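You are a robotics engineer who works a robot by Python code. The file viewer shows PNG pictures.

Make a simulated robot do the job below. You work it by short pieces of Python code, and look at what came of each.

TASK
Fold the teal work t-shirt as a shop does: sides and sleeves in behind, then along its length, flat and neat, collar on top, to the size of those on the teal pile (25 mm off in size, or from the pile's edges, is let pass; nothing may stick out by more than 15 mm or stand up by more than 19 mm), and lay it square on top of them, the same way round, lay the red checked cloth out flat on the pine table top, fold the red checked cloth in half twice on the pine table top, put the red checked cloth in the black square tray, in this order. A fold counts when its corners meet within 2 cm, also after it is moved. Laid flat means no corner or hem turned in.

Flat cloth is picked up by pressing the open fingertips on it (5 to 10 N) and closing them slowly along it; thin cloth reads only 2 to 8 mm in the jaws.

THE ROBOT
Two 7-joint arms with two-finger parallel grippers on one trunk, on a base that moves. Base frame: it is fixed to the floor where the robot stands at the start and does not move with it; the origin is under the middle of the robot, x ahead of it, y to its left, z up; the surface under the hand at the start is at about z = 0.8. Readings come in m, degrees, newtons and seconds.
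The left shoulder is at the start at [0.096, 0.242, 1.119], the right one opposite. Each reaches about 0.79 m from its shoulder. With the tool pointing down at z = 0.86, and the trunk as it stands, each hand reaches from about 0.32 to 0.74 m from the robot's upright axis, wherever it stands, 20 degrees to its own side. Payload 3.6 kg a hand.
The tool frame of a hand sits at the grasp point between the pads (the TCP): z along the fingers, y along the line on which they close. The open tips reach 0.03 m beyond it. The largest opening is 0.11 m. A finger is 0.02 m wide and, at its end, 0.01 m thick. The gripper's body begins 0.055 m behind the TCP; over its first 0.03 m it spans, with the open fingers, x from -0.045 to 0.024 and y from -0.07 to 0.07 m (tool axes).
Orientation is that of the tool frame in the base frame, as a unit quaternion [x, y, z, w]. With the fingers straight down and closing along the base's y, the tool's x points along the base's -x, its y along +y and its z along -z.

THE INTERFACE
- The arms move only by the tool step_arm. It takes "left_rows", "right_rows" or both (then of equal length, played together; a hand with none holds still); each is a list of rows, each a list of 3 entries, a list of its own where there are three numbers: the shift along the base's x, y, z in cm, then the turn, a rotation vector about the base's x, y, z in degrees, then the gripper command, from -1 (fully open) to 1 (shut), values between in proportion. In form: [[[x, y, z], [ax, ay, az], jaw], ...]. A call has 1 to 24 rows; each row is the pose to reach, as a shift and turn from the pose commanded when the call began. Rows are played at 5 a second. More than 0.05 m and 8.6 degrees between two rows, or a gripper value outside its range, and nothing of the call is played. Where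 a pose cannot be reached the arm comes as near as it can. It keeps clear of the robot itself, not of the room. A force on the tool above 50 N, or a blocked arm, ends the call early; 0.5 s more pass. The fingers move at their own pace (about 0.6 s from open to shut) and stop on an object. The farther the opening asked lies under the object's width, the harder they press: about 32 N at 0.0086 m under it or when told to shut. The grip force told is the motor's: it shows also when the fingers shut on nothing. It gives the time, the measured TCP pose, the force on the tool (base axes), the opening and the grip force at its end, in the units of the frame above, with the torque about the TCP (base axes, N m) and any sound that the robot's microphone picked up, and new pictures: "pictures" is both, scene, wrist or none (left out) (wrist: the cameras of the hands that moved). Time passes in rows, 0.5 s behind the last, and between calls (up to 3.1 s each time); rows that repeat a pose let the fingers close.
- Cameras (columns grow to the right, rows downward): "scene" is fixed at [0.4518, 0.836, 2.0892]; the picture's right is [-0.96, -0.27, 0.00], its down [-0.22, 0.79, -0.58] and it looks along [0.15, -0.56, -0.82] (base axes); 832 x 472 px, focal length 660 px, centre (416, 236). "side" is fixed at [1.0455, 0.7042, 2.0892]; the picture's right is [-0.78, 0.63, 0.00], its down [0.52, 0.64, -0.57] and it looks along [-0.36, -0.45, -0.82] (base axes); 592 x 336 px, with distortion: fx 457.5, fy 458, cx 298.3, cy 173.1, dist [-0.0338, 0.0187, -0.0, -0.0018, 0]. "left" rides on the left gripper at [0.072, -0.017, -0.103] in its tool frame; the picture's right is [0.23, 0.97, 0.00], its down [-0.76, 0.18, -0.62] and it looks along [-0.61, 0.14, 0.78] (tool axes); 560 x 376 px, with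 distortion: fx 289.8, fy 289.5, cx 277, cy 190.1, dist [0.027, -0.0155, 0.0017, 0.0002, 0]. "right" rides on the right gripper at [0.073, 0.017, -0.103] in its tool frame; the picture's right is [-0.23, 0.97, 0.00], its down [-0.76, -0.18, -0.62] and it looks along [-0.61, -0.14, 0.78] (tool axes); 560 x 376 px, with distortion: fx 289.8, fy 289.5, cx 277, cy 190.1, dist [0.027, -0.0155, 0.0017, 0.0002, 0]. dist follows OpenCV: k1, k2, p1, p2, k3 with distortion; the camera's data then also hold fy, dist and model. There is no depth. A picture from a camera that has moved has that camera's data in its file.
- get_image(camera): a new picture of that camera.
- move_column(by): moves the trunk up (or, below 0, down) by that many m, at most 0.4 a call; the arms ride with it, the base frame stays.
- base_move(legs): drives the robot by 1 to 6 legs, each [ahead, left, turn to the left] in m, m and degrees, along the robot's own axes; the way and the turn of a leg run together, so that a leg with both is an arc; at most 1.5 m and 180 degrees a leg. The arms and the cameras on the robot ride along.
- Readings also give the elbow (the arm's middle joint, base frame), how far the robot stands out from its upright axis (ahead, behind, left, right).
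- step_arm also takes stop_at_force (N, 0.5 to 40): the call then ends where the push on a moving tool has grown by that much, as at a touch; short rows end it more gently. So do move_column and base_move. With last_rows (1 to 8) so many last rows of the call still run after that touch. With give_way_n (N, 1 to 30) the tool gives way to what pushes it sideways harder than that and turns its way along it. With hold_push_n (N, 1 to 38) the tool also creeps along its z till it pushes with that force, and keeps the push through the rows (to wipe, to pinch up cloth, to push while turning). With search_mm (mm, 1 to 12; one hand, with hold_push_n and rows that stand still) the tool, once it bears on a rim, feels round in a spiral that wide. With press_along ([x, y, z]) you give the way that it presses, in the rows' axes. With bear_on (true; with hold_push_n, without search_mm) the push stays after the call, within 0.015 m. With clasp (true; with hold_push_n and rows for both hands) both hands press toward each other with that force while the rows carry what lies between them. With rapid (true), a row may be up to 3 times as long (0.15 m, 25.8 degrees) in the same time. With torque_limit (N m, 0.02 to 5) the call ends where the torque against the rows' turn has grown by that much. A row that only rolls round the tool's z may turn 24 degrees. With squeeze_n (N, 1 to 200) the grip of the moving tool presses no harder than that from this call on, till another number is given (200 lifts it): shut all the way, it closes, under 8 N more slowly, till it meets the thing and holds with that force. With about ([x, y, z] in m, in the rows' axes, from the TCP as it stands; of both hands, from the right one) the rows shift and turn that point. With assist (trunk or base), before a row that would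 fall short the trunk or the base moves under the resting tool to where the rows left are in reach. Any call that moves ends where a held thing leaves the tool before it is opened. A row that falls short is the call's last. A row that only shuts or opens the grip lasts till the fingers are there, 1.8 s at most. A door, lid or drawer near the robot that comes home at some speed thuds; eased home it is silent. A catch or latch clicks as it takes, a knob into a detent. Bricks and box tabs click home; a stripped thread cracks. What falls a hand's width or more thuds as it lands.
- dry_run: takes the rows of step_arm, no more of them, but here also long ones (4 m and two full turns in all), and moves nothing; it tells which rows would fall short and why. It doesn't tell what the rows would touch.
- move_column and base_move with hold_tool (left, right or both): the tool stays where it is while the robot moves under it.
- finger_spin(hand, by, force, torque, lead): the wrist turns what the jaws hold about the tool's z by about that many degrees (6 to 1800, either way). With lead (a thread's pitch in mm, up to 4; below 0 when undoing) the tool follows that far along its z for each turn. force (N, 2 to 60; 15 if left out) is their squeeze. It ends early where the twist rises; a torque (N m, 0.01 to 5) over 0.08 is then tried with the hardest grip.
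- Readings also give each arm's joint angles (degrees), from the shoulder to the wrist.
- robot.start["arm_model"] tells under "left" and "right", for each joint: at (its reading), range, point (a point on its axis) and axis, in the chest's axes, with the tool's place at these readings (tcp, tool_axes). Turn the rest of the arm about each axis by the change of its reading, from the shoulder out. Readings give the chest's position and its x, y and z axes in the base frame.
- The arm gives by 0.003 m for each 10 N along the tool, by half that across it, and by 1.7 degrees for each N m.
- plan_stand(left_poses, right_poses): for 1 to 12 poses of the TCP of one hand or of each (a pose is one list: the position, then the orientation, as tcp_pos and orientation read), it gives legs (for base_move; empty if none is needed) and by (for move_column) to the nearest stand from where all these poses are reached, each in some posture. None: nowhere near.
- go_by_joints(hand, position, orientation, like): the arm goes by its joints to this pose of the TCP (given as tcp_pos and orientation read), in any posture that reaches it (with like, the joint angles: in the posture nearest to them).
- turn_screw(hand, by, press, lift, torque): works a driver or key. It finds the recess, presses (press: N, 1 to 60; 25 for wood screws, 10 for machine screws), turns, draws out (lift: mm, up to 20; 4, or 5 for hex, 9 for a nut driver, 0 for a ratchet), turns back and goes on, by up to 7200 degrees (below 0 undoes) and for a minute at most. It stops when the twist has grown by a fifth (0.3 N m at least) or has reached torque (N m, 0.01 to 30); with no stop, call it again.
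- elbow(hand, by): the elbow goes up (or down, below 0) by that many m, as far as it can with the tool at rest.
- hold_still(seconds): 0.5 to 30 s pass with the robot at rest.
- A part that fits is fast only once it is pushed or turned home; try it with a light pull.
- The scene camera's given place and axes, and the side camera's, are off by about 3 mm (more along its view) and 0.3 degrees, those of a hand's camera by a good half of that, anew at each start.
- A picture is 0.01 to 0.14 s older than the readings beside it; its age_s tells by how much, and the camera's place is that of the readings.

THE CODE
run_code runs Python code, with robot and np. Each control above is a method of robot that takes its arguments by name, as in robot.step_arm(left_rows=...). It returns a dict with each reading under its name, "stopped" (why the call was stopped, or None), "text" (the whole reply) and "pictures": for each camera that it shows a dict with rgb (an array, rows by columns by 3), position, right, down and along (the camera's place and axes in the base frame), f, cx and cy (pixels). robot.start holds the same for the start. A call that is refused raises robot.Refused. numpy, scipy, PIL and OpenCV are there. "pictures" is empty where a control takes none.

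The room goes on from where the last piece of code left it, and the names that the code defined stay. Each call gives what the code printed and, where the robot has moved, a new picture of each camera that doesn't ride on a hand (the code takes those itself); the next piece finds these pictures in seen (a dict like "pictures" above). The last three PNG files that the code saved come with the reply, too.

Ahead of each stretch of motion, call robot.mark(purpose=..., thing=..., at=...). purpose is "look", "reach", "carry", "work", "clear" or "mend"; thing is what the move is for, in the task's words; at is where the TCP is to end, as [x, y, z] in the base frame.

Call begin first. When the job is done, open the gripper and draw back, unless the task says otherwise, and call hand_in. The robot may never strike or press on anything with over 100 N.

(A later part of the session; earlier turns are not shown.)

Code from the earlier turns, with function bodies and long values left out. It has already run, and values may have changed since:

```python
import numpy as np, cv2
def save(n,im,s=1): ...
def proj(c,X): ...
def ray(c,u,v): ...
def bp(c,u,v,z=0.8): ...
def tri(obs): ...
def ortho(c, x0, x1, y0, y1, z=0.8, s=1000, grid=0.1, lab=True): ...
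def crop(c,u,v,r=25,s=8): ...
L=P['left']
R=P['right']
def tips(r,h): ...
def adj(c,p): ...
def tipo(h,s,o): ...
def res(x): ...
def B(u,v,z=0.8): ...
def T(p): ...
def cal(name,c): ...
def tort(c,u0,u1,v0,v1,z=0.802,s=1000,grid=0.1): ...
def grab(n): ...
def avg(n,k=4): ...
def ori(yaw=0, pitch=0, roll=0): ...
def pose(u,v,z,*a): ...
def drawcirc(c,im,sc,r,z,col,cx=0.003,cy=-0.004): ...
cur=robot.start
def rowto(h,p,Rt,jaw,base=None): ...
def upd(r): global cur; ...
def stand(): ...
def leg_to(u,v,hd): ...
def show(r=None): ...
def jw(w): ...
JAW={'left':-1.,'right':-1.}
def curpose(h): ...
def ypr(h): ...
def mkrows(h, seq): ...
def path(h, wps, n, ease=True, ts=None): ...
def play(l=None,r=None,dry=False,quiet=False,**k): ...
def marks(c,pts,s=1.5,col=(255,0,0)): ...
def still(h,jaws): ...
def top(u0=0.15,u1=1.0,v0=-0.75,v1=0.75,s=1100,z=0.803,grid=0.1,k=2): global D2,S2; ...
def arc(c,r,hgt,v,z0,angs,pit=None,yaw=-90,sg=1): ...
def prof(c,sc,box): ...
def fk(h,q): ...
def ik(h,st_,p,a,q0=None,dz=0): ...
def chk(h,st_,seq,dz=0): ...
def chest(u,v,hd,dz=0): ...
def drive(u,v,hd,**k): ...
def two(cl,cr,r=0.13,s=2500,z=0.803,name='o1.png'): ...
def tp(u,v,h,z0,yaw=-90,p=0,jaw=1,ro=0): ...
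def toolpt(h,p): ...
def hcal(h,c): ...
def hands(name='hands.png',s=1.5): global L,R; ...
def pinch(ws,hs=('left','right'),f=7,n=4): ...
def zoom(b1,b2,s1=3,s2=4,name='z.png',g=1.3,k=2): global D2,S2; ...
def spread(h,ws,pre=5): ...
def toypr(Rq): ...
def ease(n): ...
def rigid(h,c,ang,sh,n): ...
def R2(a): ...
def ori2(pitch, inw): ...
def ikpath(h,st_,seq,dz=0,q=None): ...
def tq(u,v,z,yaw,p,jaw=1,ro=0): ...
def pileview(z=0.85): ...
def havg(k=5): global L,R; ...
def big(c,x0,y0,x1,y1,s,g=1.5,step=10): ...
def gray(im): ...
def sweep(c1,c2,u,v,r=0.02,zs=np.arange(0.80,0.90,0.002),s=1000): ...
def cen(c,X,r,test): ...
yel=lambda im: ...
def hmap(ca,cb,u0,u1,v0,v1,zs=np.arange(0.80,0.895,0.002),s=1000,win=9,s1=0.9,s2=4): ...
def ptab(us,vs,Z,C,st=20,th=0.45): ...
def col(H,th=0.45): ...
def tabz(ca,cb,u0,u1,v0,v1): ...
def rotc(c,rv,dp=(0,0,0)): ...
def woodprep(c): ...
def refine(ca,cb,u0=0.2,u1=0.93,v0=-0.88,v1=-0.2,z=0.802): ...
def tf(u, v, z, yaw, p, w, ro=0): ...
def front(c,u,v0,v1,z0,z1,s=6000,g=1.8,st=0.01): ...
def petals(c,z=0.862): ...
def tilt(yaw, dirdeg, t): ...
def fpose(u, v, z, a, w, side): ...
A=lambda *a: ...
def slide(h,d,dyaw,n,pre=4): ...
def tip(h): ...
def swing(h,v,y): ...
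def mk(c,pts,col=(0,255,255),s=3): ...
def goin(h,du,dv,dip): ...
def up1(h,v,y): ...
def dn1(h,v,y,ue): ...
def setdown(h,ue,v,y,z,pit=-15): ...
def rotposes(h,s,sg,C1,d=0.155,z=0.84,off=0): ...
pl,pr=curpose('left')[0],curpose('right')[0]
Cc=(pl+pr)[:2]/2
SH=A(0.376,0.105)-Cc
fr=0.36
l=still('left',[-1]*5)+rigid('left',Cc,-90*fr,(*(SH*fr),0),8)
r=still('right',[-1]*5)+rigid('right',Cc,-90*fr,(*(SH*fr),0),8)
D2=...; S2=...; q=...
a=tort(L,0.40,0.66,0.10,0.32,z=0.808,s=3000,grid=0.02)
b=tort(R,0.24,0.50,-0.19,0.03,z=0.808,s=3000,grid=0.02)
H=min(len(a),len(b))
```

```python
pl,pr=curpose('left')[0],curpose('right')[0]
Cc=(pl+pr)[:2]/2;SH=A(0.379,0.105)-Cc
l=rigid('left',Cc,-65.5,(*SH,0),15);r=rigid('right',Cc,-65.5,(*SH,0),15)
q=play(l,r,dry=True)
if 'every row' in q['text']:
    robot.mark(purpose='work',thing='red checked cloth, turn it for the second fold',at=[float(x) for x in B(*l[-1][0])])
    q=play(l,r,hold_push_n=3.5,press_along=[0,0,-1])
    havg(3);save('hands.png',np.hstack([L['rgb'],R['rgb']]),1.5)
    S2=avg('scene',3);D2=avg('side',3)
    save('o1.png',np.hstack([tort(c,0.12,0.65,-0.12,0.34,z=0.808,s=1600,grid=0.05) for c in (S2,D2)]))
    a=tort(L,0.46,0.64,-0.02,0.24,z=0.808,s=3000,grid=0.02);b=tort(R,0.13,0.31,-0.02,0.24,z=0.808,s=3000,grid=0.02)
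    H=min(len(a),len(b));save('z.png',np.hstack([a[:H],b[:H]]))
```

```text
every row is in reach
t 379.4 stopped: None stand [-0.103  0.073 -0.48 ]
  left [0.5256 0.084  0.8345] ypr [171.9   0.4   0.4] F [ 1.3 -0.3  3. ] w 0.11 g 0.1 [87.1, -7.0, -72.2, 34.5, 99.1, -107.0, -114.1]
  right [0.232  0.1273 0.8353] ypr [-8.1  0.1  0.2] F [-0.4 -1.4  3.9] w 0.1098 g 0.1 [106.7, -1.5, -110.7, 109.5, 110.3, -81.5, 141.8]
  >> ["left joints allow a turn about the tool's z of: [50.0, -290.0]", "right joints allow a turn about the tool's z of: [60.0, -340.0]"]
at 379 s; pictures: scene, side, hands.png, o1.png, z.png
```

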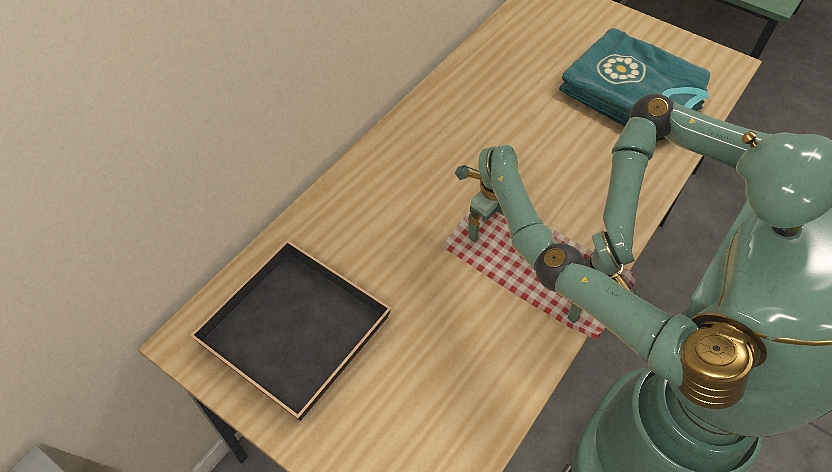

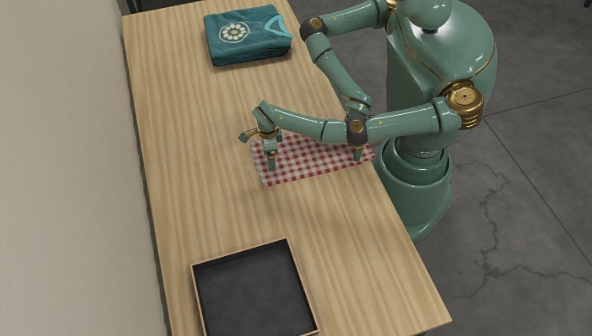

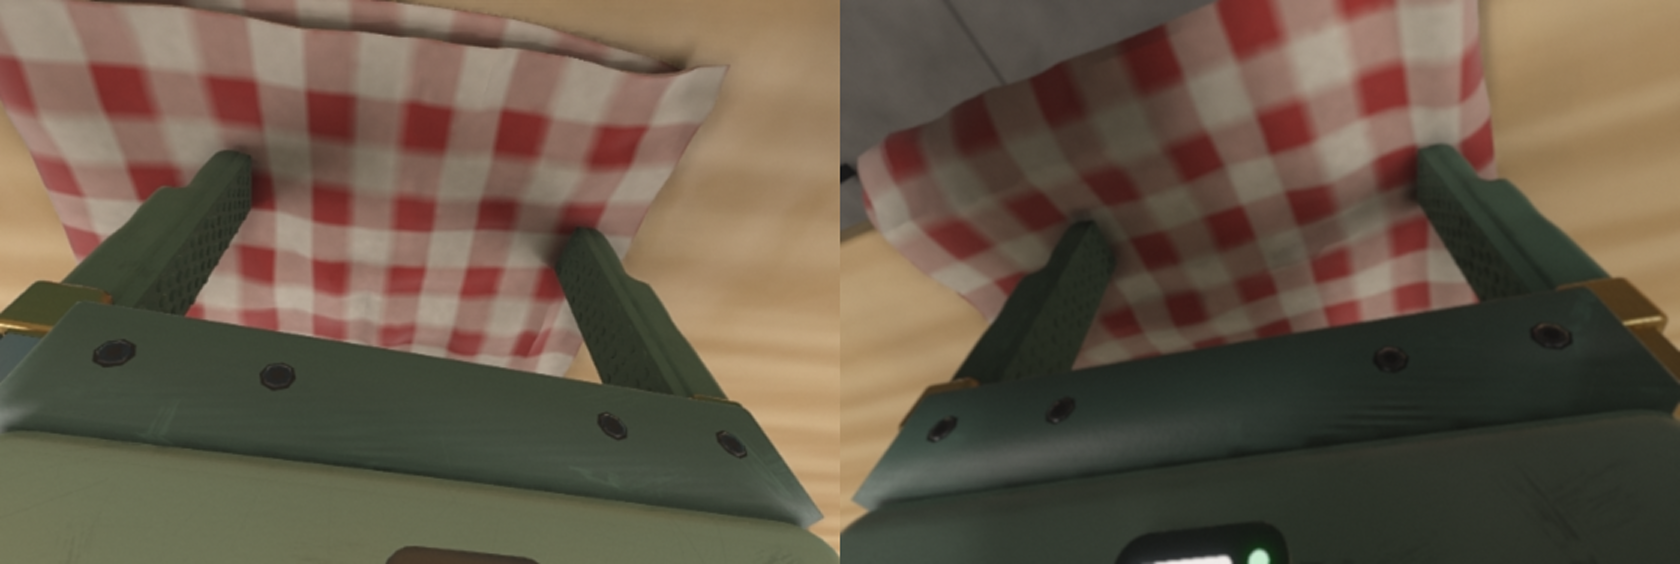

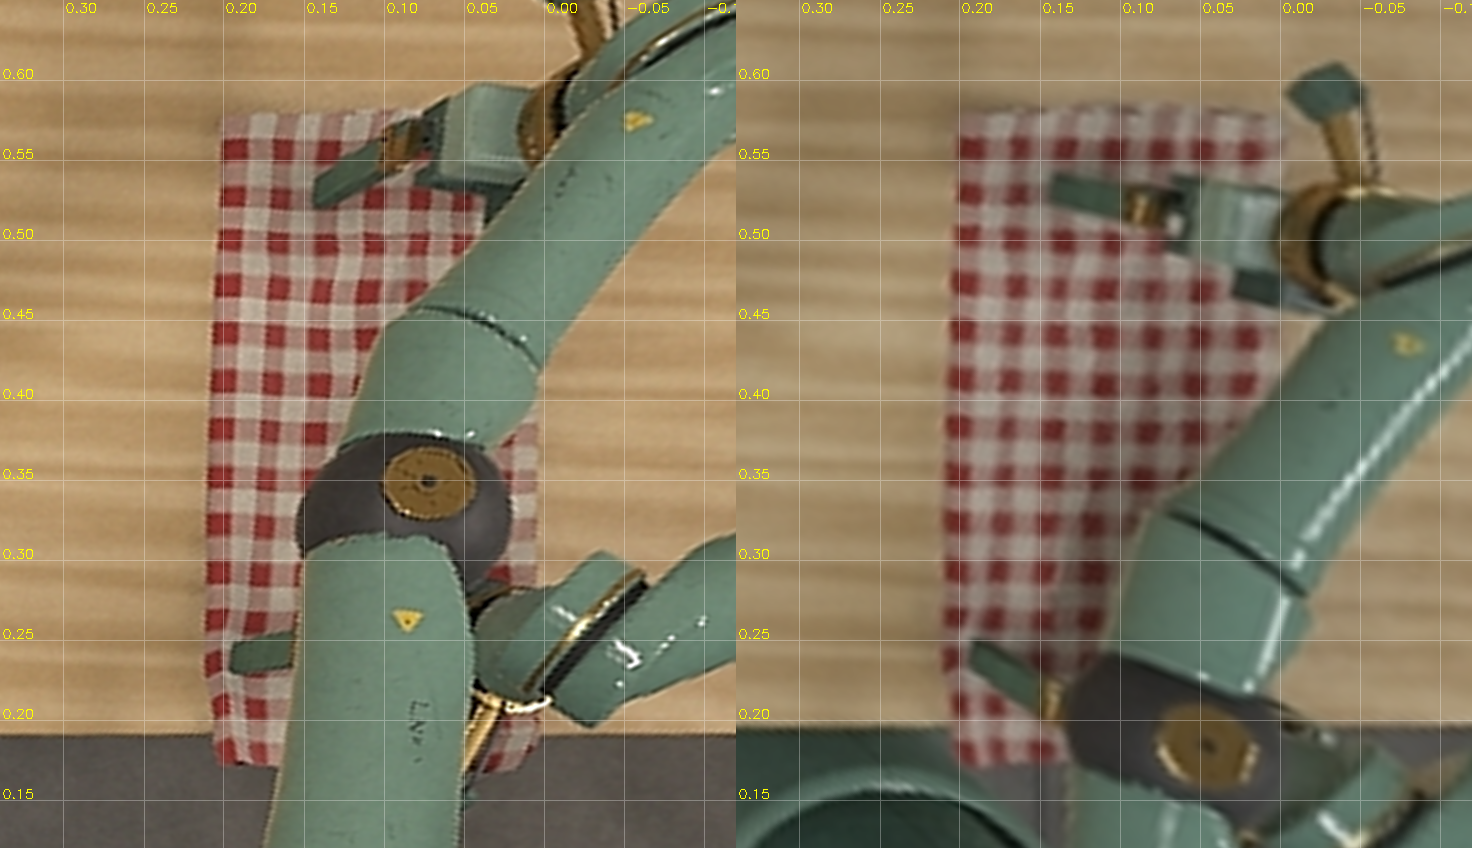

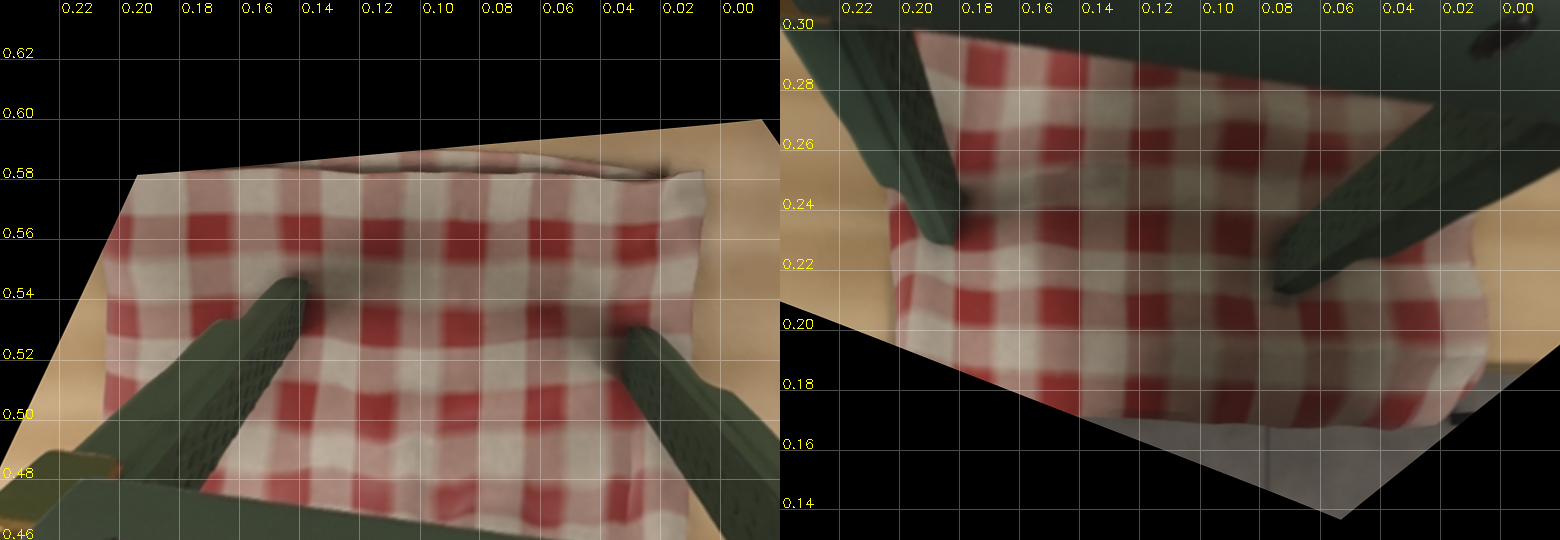

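```python
def lift(h,dz,n,j=None):
    p,_=curpose(h);a=ypr(h);j=JAW[h] if j is None else j
    return [(p+A(0,0,dz)*s,a,JAW[h] if i<1 else j) for i,s in enumerate(ease(n))]
robot.mark(purpose='clear',thing='red checked cloth',at=[float(x) for x in B(0.29,0.12,0.89)])
q=play(lift('left',0.055,4,jw(0.07)),lift('right',0.055,4,jw(0.07)),quiet=True)
q=drive(-0.345,0.107,-0.2)
havg(3);save('hands.png',np.hstack([L['rgb'],R['rgb']]),1.5)
S2=avg('scene',3);D2=avg('side',3)
save('o1.png',np.hstack([tort(c,0.12,0.65,-0.12,0.34,z=0.808,s=1600,grid=0.05) for c in (S2,D2)]))
```

```text
>> ["left joints allow a turn about the tool's z of: [60.0, -290.0]", "right joints allow a turn about the tool's z of: [80.0, -350.0]"]
t 383.1 stopped: None stand [-0.354  0.107 -0.08 ]
  left [0.2816 0.1177 0.8881] ypr [ 1.722e+02 -2.000e-01 -1.000e-01] F [ 0.4 -0.3 -0.4] w 0.07 g 0.1 [91.2, -5.6, -69.2, 38.5, 105.0, -116.1, -107.7]
  right [-0.0126  0.1604  0.8887] ypr [-7.9  0.1 -0.1] F [-0.2 -0.2  0. ] w 0.0697 g 0.1 [114.0, -0.5, -106.3, 111.6, 119.3, -83.9, 141.6]
at 383 s; pictures: scene, side, hands.png, o1.png
```

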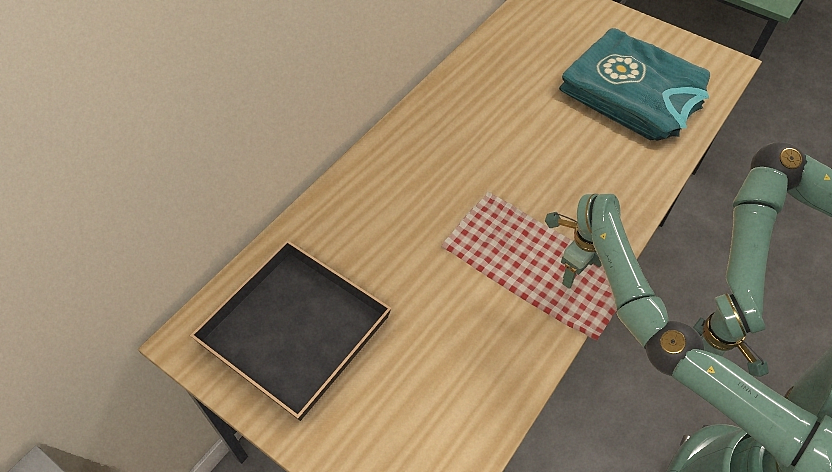

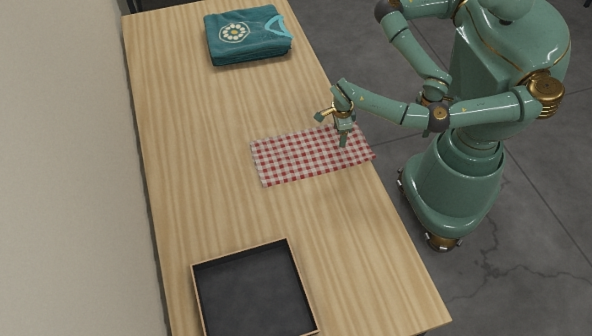

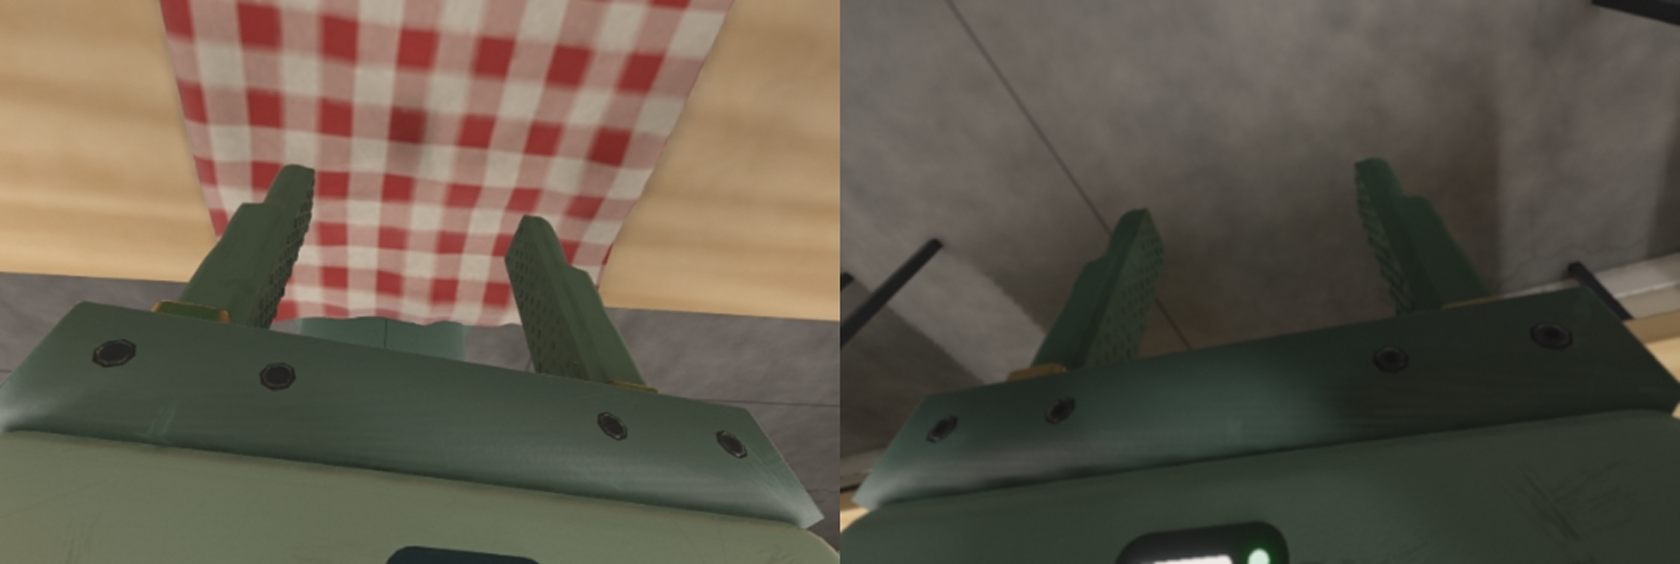

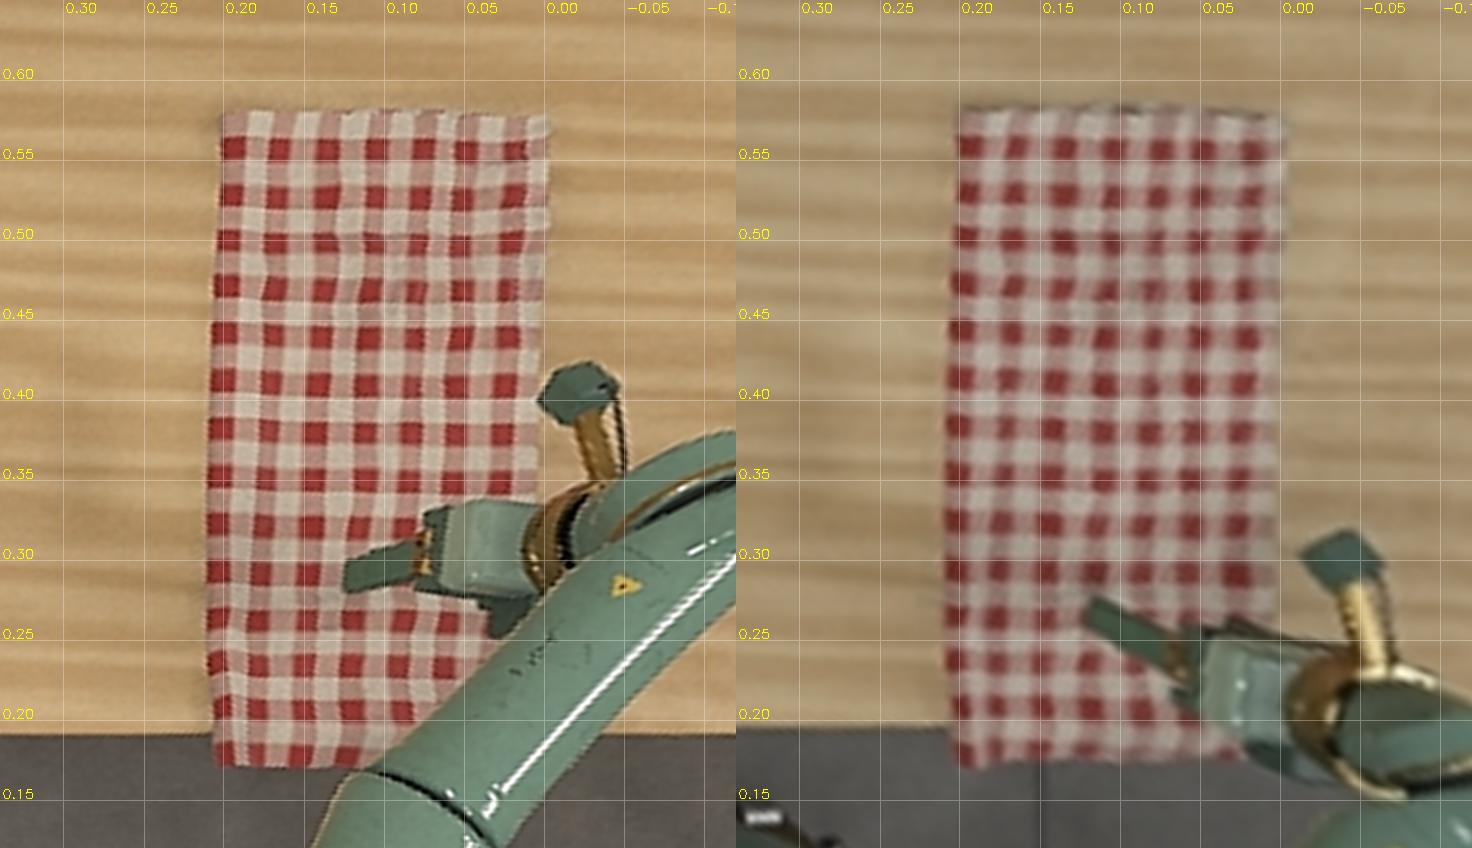

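```python
wl=[tq(0.215,0.18,0.866,-145,24,jw(0.05)),tq(0.15,0.196,0.838,-105,58,jw(0.04)),tq(0.156,0.196,0.804,-90,78,jw(0.04))]
wr=[tq(0.04,0.07,0.85,35,24,jw(0.05)),tq(0.115,0.018,0.815,75,58,jw(0.044)),tq(0.156,0.016,0.801,90,78,jw(0.044))]
l=path('left',wl,21);r=path('right',wr,21)
q=play(l,r,dry=True)
if 'every row' in q['text']:
    robot.mark(purpose='reach',thing='red checked cloth, near corners',at=[float(x) for x in B(*l[-1][0])])
    q=play(l,r)
    havg(3)
    save('hands.png',np.hstack([cv2.resize(c['rgb'][0:250,160:400],None,fx=3.4,fy=3.4,interpolation=cv2.INTER_CUBIC) for c in(L,R)]))
    S2=avg('scene',4);D2=avg('side',4)
    save('z.png',np.hstack([tort(c,0.10,0.28,-0.03,0.24,z=0.804,s=3000,grid=0.02) for c in(S2,D2)]))
```

```text
every row is in reach
t 387.7 stopped: None stand [-0.354  0.107 -0.08 ]
  left [0.1265 0.1957 0.8109] ypr [-88.7  77.7   1.3] F [-1.2 -2.  -1.6] w 0.04 g 0.0 [59.4, 29.7, -101.5, 117.1, 2.4, -115.1, 48.1]
  right [0.1263 0.0165 0.8077] ypr [89.5 78.  -0.1] F [-0.9 -0.   1.4] w 0.0437 g 0.0 [85.6, 16.8, -131.9, 116.3, 34.5, -134.5, 87.2]
  >> ["left joints allow a turn about the tool's z of: [280.0, -200.0]", "right joints allow a turn about the tool's z of: [200.0, -280.0]"]
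at 388 s; pictures: scene, side, hands.png, z.png
```

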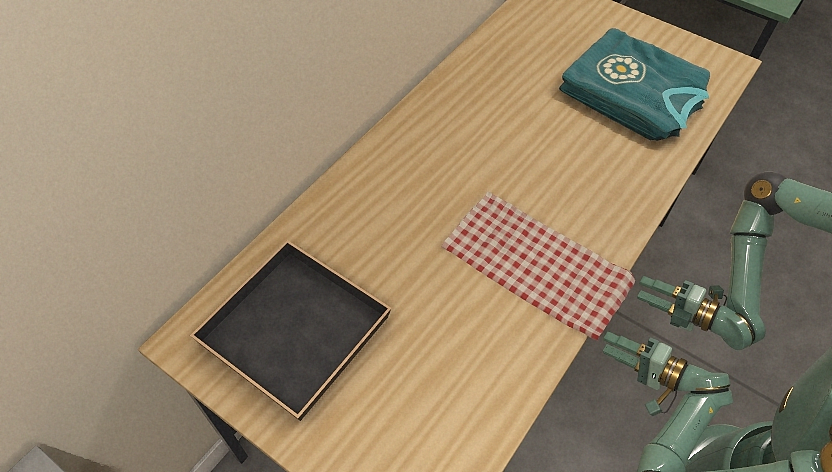

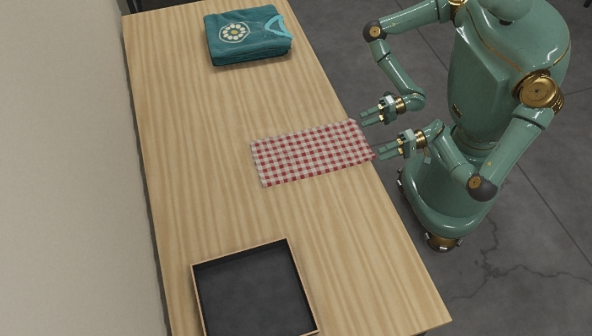

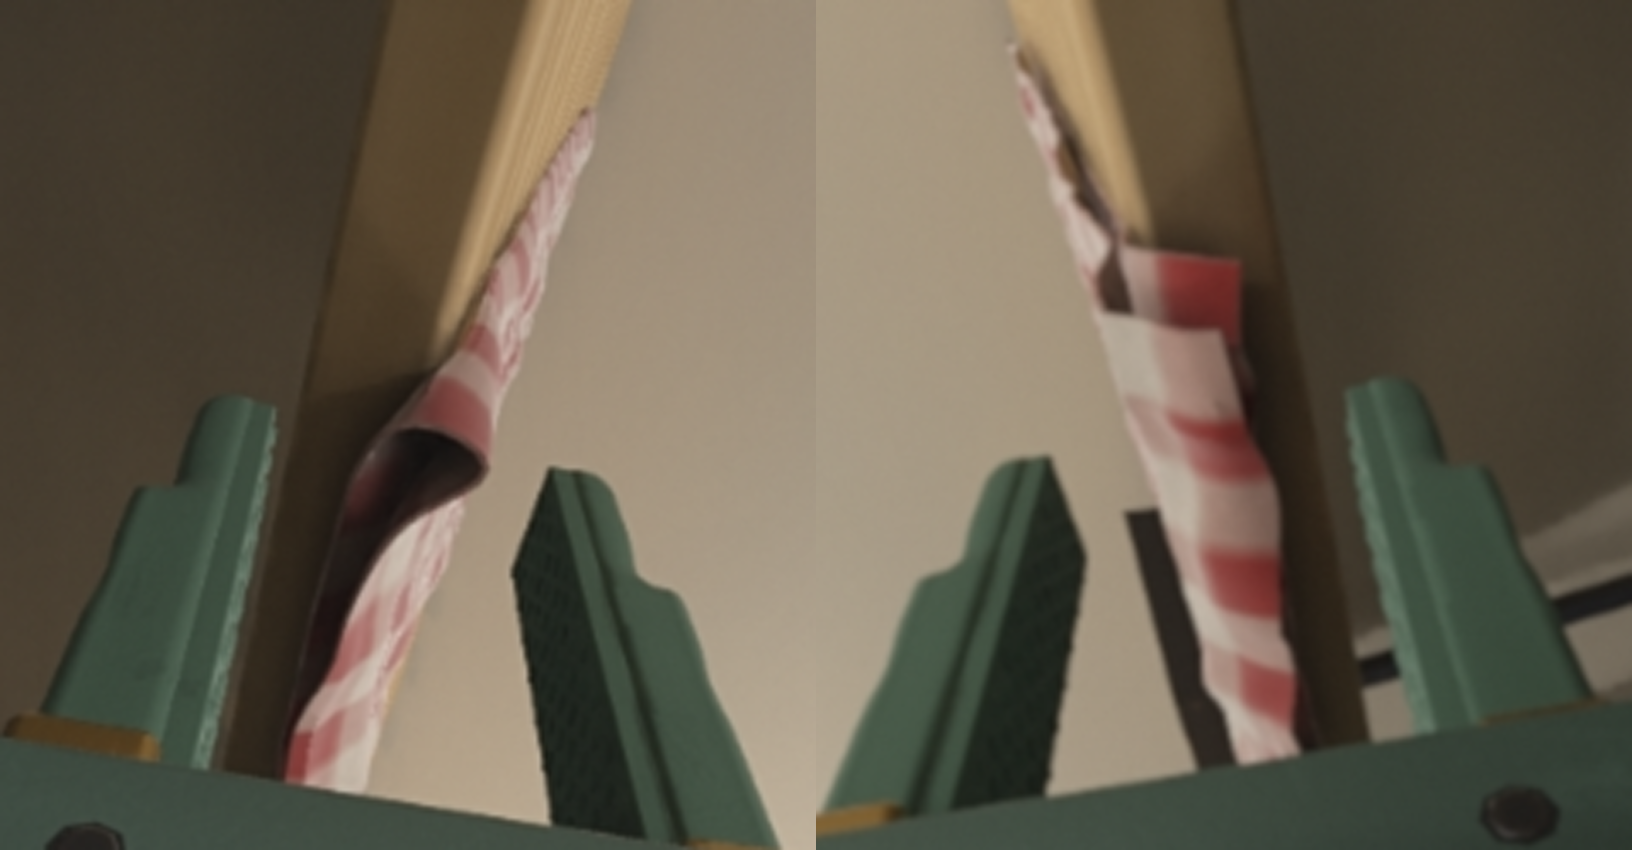

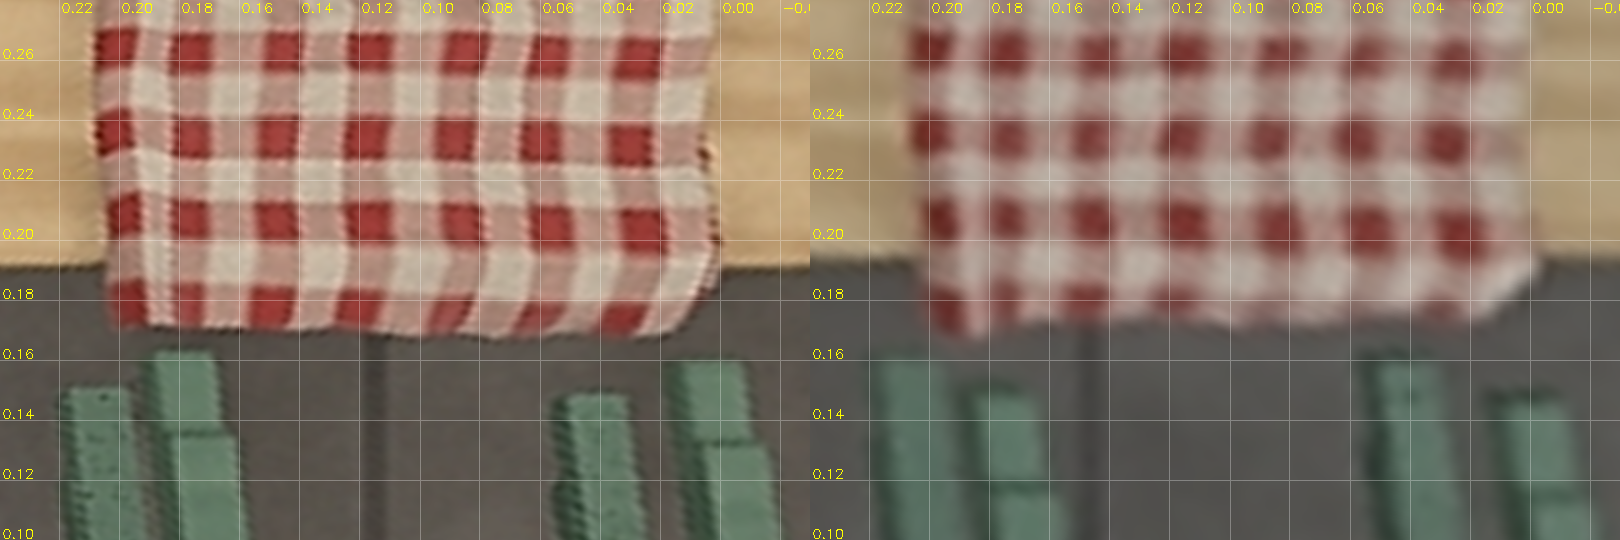

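```python
def rayT(c,x,y): return T(c['position']),T(ray(c,x,y))
for nm,(x,y) in {'B':(285,77),'D':(279.4,97),'hingeB':(250,72.5),'hingeD':(244.5,92),'edge top':(258,66),'mid':(296,145),'lowtip':(316,115),'uptip':(228,135)}.items():
    o,d=rayT(R,x,y)
    print(nm,[ (o+d*(u-o[0])/d[0]).round(4) for u in(0.156,0.17,0.18,0.192)])
p=proj(S2,B(0.171,0.014,0.804));X,e=tri([(S2,*p),(R,279.4,97)]);print('D',T(X),e)
for nm,(x,y) in {'loop top':(303,137),'loop out':(283,126),'bottom':(262,148),'lowtip':(241,120)}.items():
    o,d=rayT(L,x,y)
    print(nm,[ (o+d*(u-o[0])/d[0]).round(4) for u in(0.156,0.17,0.18)])
save('z.png',np.hstack([big(S2,610,250,660,300,12,1.1),big(D2,335,105,375,145,15,1.2)]))
```

```text
B [array([ 0.156 , -0.0146,  0.7895]), array([ 0.17  , -0.0102,  0.7872]), array([ 0.18  , -0.0071,  0.7855]), array([ 0.192 , -0.0033,  0.7836])]
D [array([ 0.156 , -0.0065,  0.7941]), array([ 0.17  , -0.0013,  0.7923]), array([0.18  , 0.0024, 0.791 ]), array([0.192 , 0.0069, 0.7894])]
hingeB [array([ 0.156 , -0.021 ,  0.8043]), array([ 0.17  , -0.0173,  0.8035]), array([ 0.18  , -0.0147,  0.803 ]), array([ 0.192 , -0.0115,  0.8023])]
hingeD [array([ 0.156 , -0.0137,  0.8092]), array([ 0.17  , -0.0092,  0.8089]), array([ 0.18  , -0.006 ,  0.8087]), array([ 0.192 , -0.0022,  0.8085])]
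edge top [array([ 0.156 , -0.0226,  0.8001]), array([ 0.17  , -0.0191,  0.7989]), array([ 0.18  , -0.0166,  0.7981]), array([ 0.192 , -0.0135,  0.797 ])]
mid [array([0.156 , 0.021 , 0.7915]), array([0.17  , 0.0291, 0.7894]), array([0.18  , 0.0349, 0.7879]), array([0.192 , 0.0418, 0.786 ])]
lowtip [array([0.156 , 0.008 , 0.7782]), array([0.17  , 0.0147, 0.7747]), array([0.18  , 0.0196, 0.7722]), array([0.192 , 0.0253, 0.7692])]
uptip [array([0.156 , 0.0039, 0.8233]), array([0.17  , 0.0102, 0.8245]), array([0.18  , 0.0147, 0.8253]), array([0.192 , 0.0201, 0.8264])]
D [0.17240701 0.00163172 0.79058481] [array([ 0.1, -1. ]), array([3.4, 2.8])]
loop top [array([0.156 , 0.2064, 0.8162]), array([0.17  , 0.1997, 0.8162]), array([0.18  , 0.1948, 0.8162])]
loop out [array([0.156 , 0.2088, 0.8052]), array([0.17  , 0.2024, 0.8041]), array([0.18  , 0.1977, 0.8032])]
bottom [array([0.156 , 0.1934, 0.7975]), array([0.17  , 0.1853, 0.7955]), array([0.18  , 0.1795, 0.7941])]
lowtip [array([0.156 , 0.2052, 0.784 ]), array([0.17  , 0.1983, 0.7806]), array([0.18  , 0.1934, 0.7782])]
at 388 s; pictures: z.png
```

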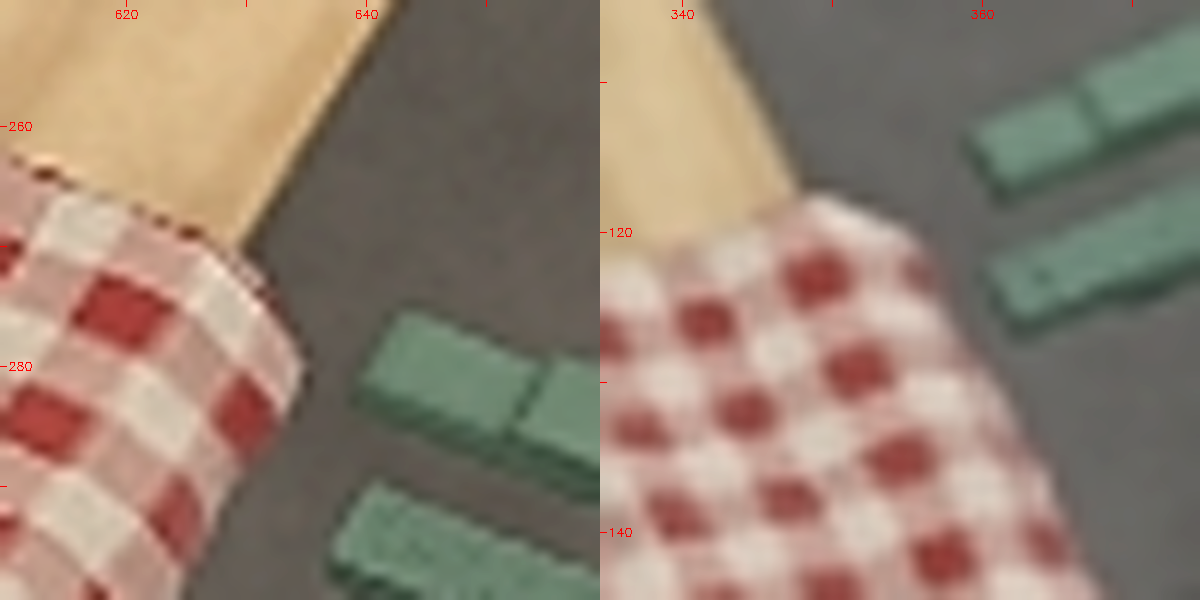

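```python
def lp(ul,v,zl,w,y,p=78):
    t=tq(ul+np.cos(np.radians(p))*w/2,v,zl+np.sin(np.radians(p))*w/2,y,p,jw(w));return (A(*t[:3]),A(*t[3:6]),t[6])
r=[lp(0.157,0.012,0.778,0.044,90),lp(0.170,0.008,0.777,0.044,90),lp(0.183,0.007,0.777,0.044,90),lp(0.1895,0.007,0.778,0.044,90),lp(0.1895,0.007,0.783,0.038,90),lp(0.1875,0.007,0.788,0.032,90),lp(0.185,0.007,0.793,0.026,90),lp(0.184,0.007,0.797,0.021,90)]
l=[lp(0.157,0.195,0.784,0.04,-90),lp(0.168,0.195,0.784,0.04,-90),lp(0.179,0.195,0.784,0.04,-90),lp(0.185,0.195,0.784,0.04,-90),lp(0.186,0.195,0.787,0.036,-90),lp(0.186,0.195,0.790,0.032,-90),lp(0.186,0.195,0.793,0.028,-90),lp(0.186,0.195,0.795,0.024,-90)]
q=play(l,r,dry=True)
if 'every row' in q['text']:
    robot.mark(purpose='reach',thing='red checked cloth, near corners',at=[float(x) for x in B(*r[-1][0])])
    q=play(l,r)
    havg(3)
    save('hands.png',np.hstack([cv2.resize(c['rgb'][30:200,200:360],None,fx=5,fy=5,interpolation=cv2.INTER_CUBIC) for c in(L,R)]))
    S2=avg('scene',4);D2=avg('side',4)
    save('z.png',np.hstack([tort(c,0.10,0.28,-0.03,0.24,z=0.804,s=3000,grid=0.02) for c in(S2,D2)]))
```

```text
every row is in reach
t 389.6 stopped: None stand [-0.354  0.107 -0.08 ]
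  left [0.1588 0.1954 0.8132] ypr [-90.9  78.3  -0.8] F [-0.7 -1.8 -1.4] w 0.0239 g 0.0 [63.4, 29.2, -101.8, 112.7, 2.7, -109.1, 47.5]
  right [0.1569 0.0066 0.8129] ypr [90.7 77.9  0.4] F [-0.7  0.8  1.3] w 0.0207 g 0.0 [85.2, 21.5, -127.4, 113.7, 25.0, -122.5, 75.4]
  >> ["left joints allow a turn about the tool's z of: [270.0, -200.0]", "right joints allow a turn about the tool's z of: [210.0, -270.0]"]
at 390 s; pictures: scene, side, hands.png, z.png
```

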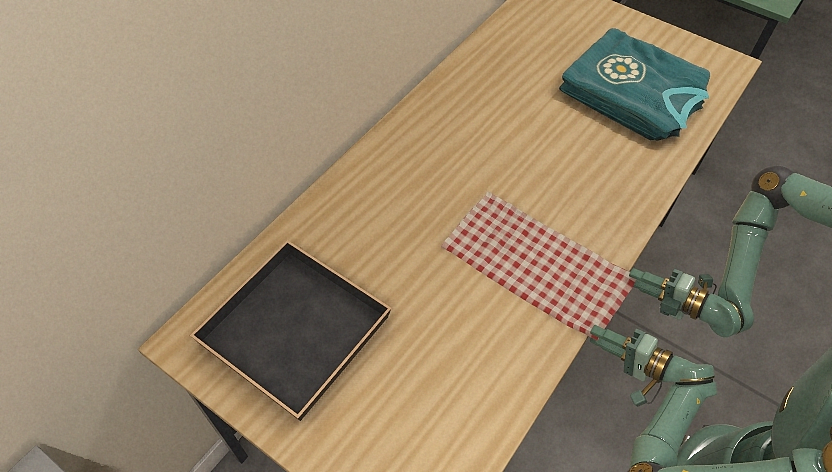

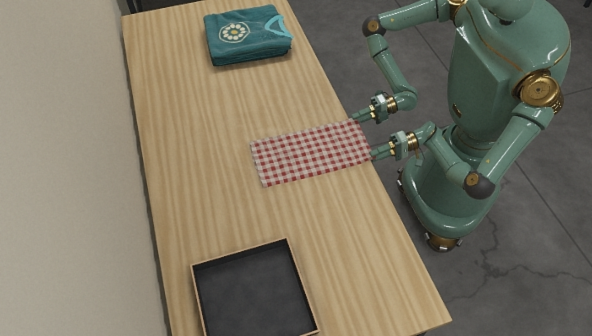

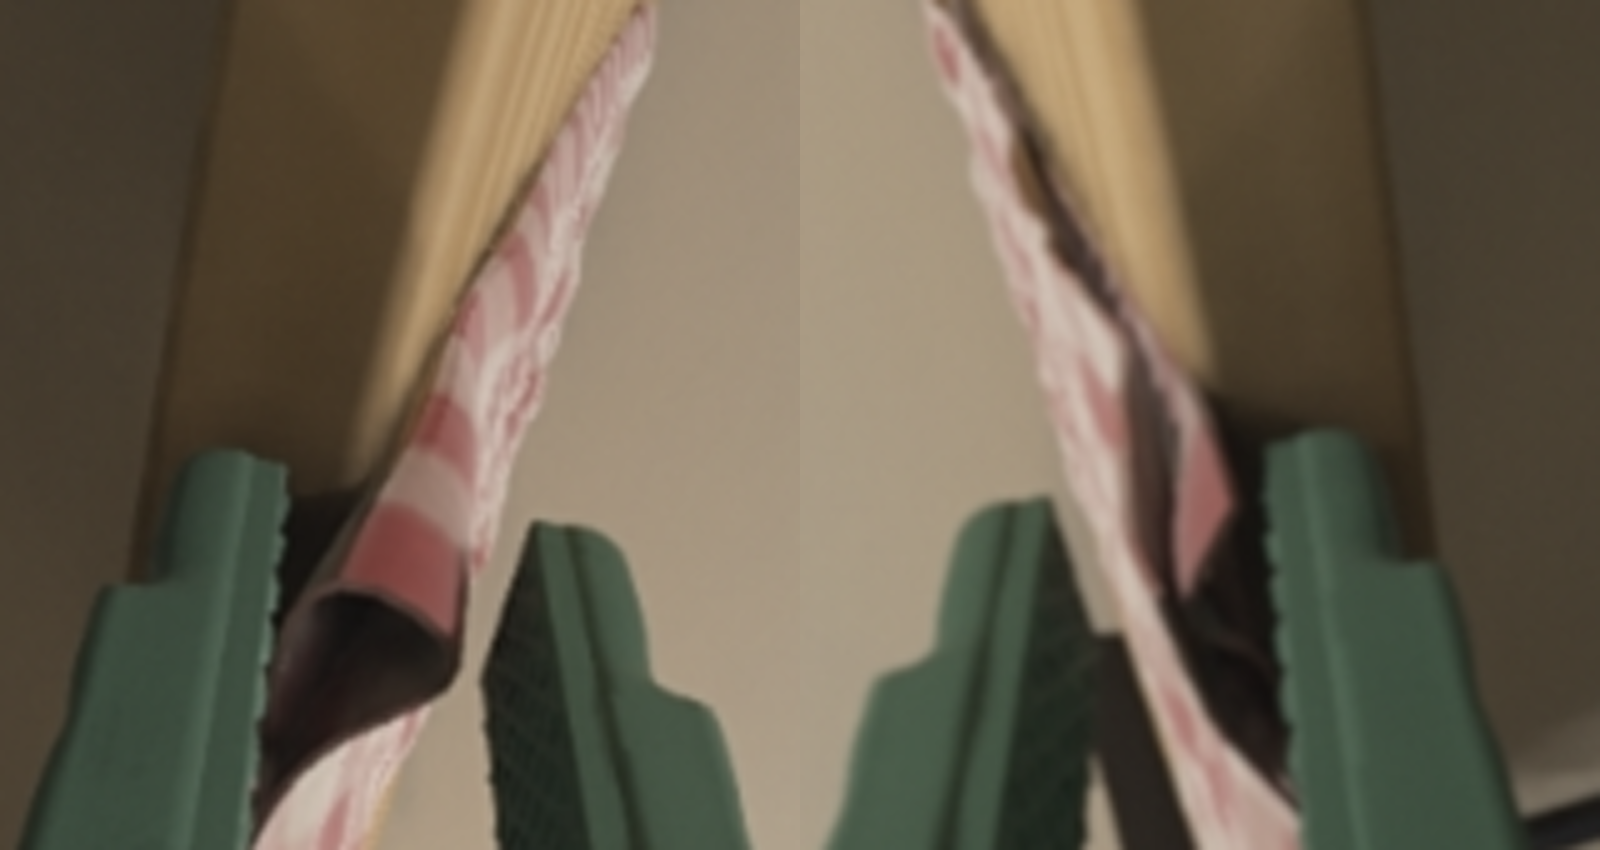

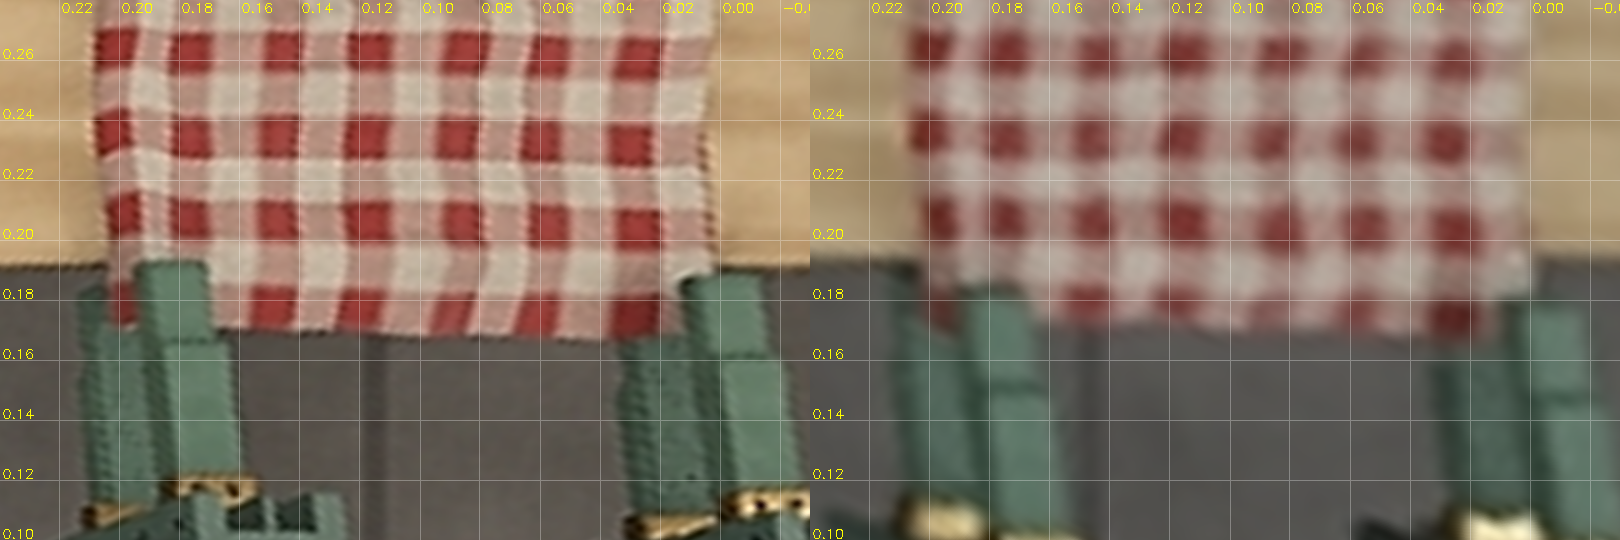

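```python
def fin(h,du,dz):
    p,_=curpose(h);a=ypr(h);j=JAW[h]
    return [(p+A(du,0,0),a,j),(p+A(du,0,dz/2),a,jw(0.014)),(p+A(du,0,dz),a,jw(0.007)),(p+A(du,0,dz),a,1),(p+A(du,0,dz),a,1)]
robot.mark(purpose='reach',thing='red checked cloth, near corners',at=[float(x) for x in cur['right_tcp_pos']])
q=play(fin('left',0.001,-0.001),fin('right',0.0045,-0.002))
havg(3)
save('hands.png',np.hstack([cv2.resize(c['rgb'][30:200,200:360],None,fx=5,fy=5,interpolation=cv2.INTER_CUBIC) for c in(L,R)]))
S2=avg('scene',4);D2=avg('side',4)
save('z.png',np.hstack([tort(c,0.10,0.28,-0.03,0.24,z=0.804,s=3000,grid=0.02) for c in(S2,D2)]))
```

```text
t 395.5 stopped: None stand [-0.354  0.107 -0.08 ]
  left [0.1599 0.1953 0.8117] ypr [-91.   78.2  -0.9] F [-0.8 -1.5 -1. ] w 0.0027 g 27.7 [63.4, 29.0, -101.8, 112.4, 2.7, -108.9, 47.5]
  right [0.161  0.0068 0.8108] ypr [90.6 77.7  0.3] F [-1.1  0.2  1.5] w 0.0029 g 9.3 [85.4, 21.2, -127.6, 112.8, 24.6, -121.1, 75.2]
  >> ["left joints allow a turn about the tool's z of: [270.0, -200.0]", "right joints allow a turn about the tool's z of: [210.0, -270.0]"]
at 396 s; pictures: scene, side, hands.png, z.png
```

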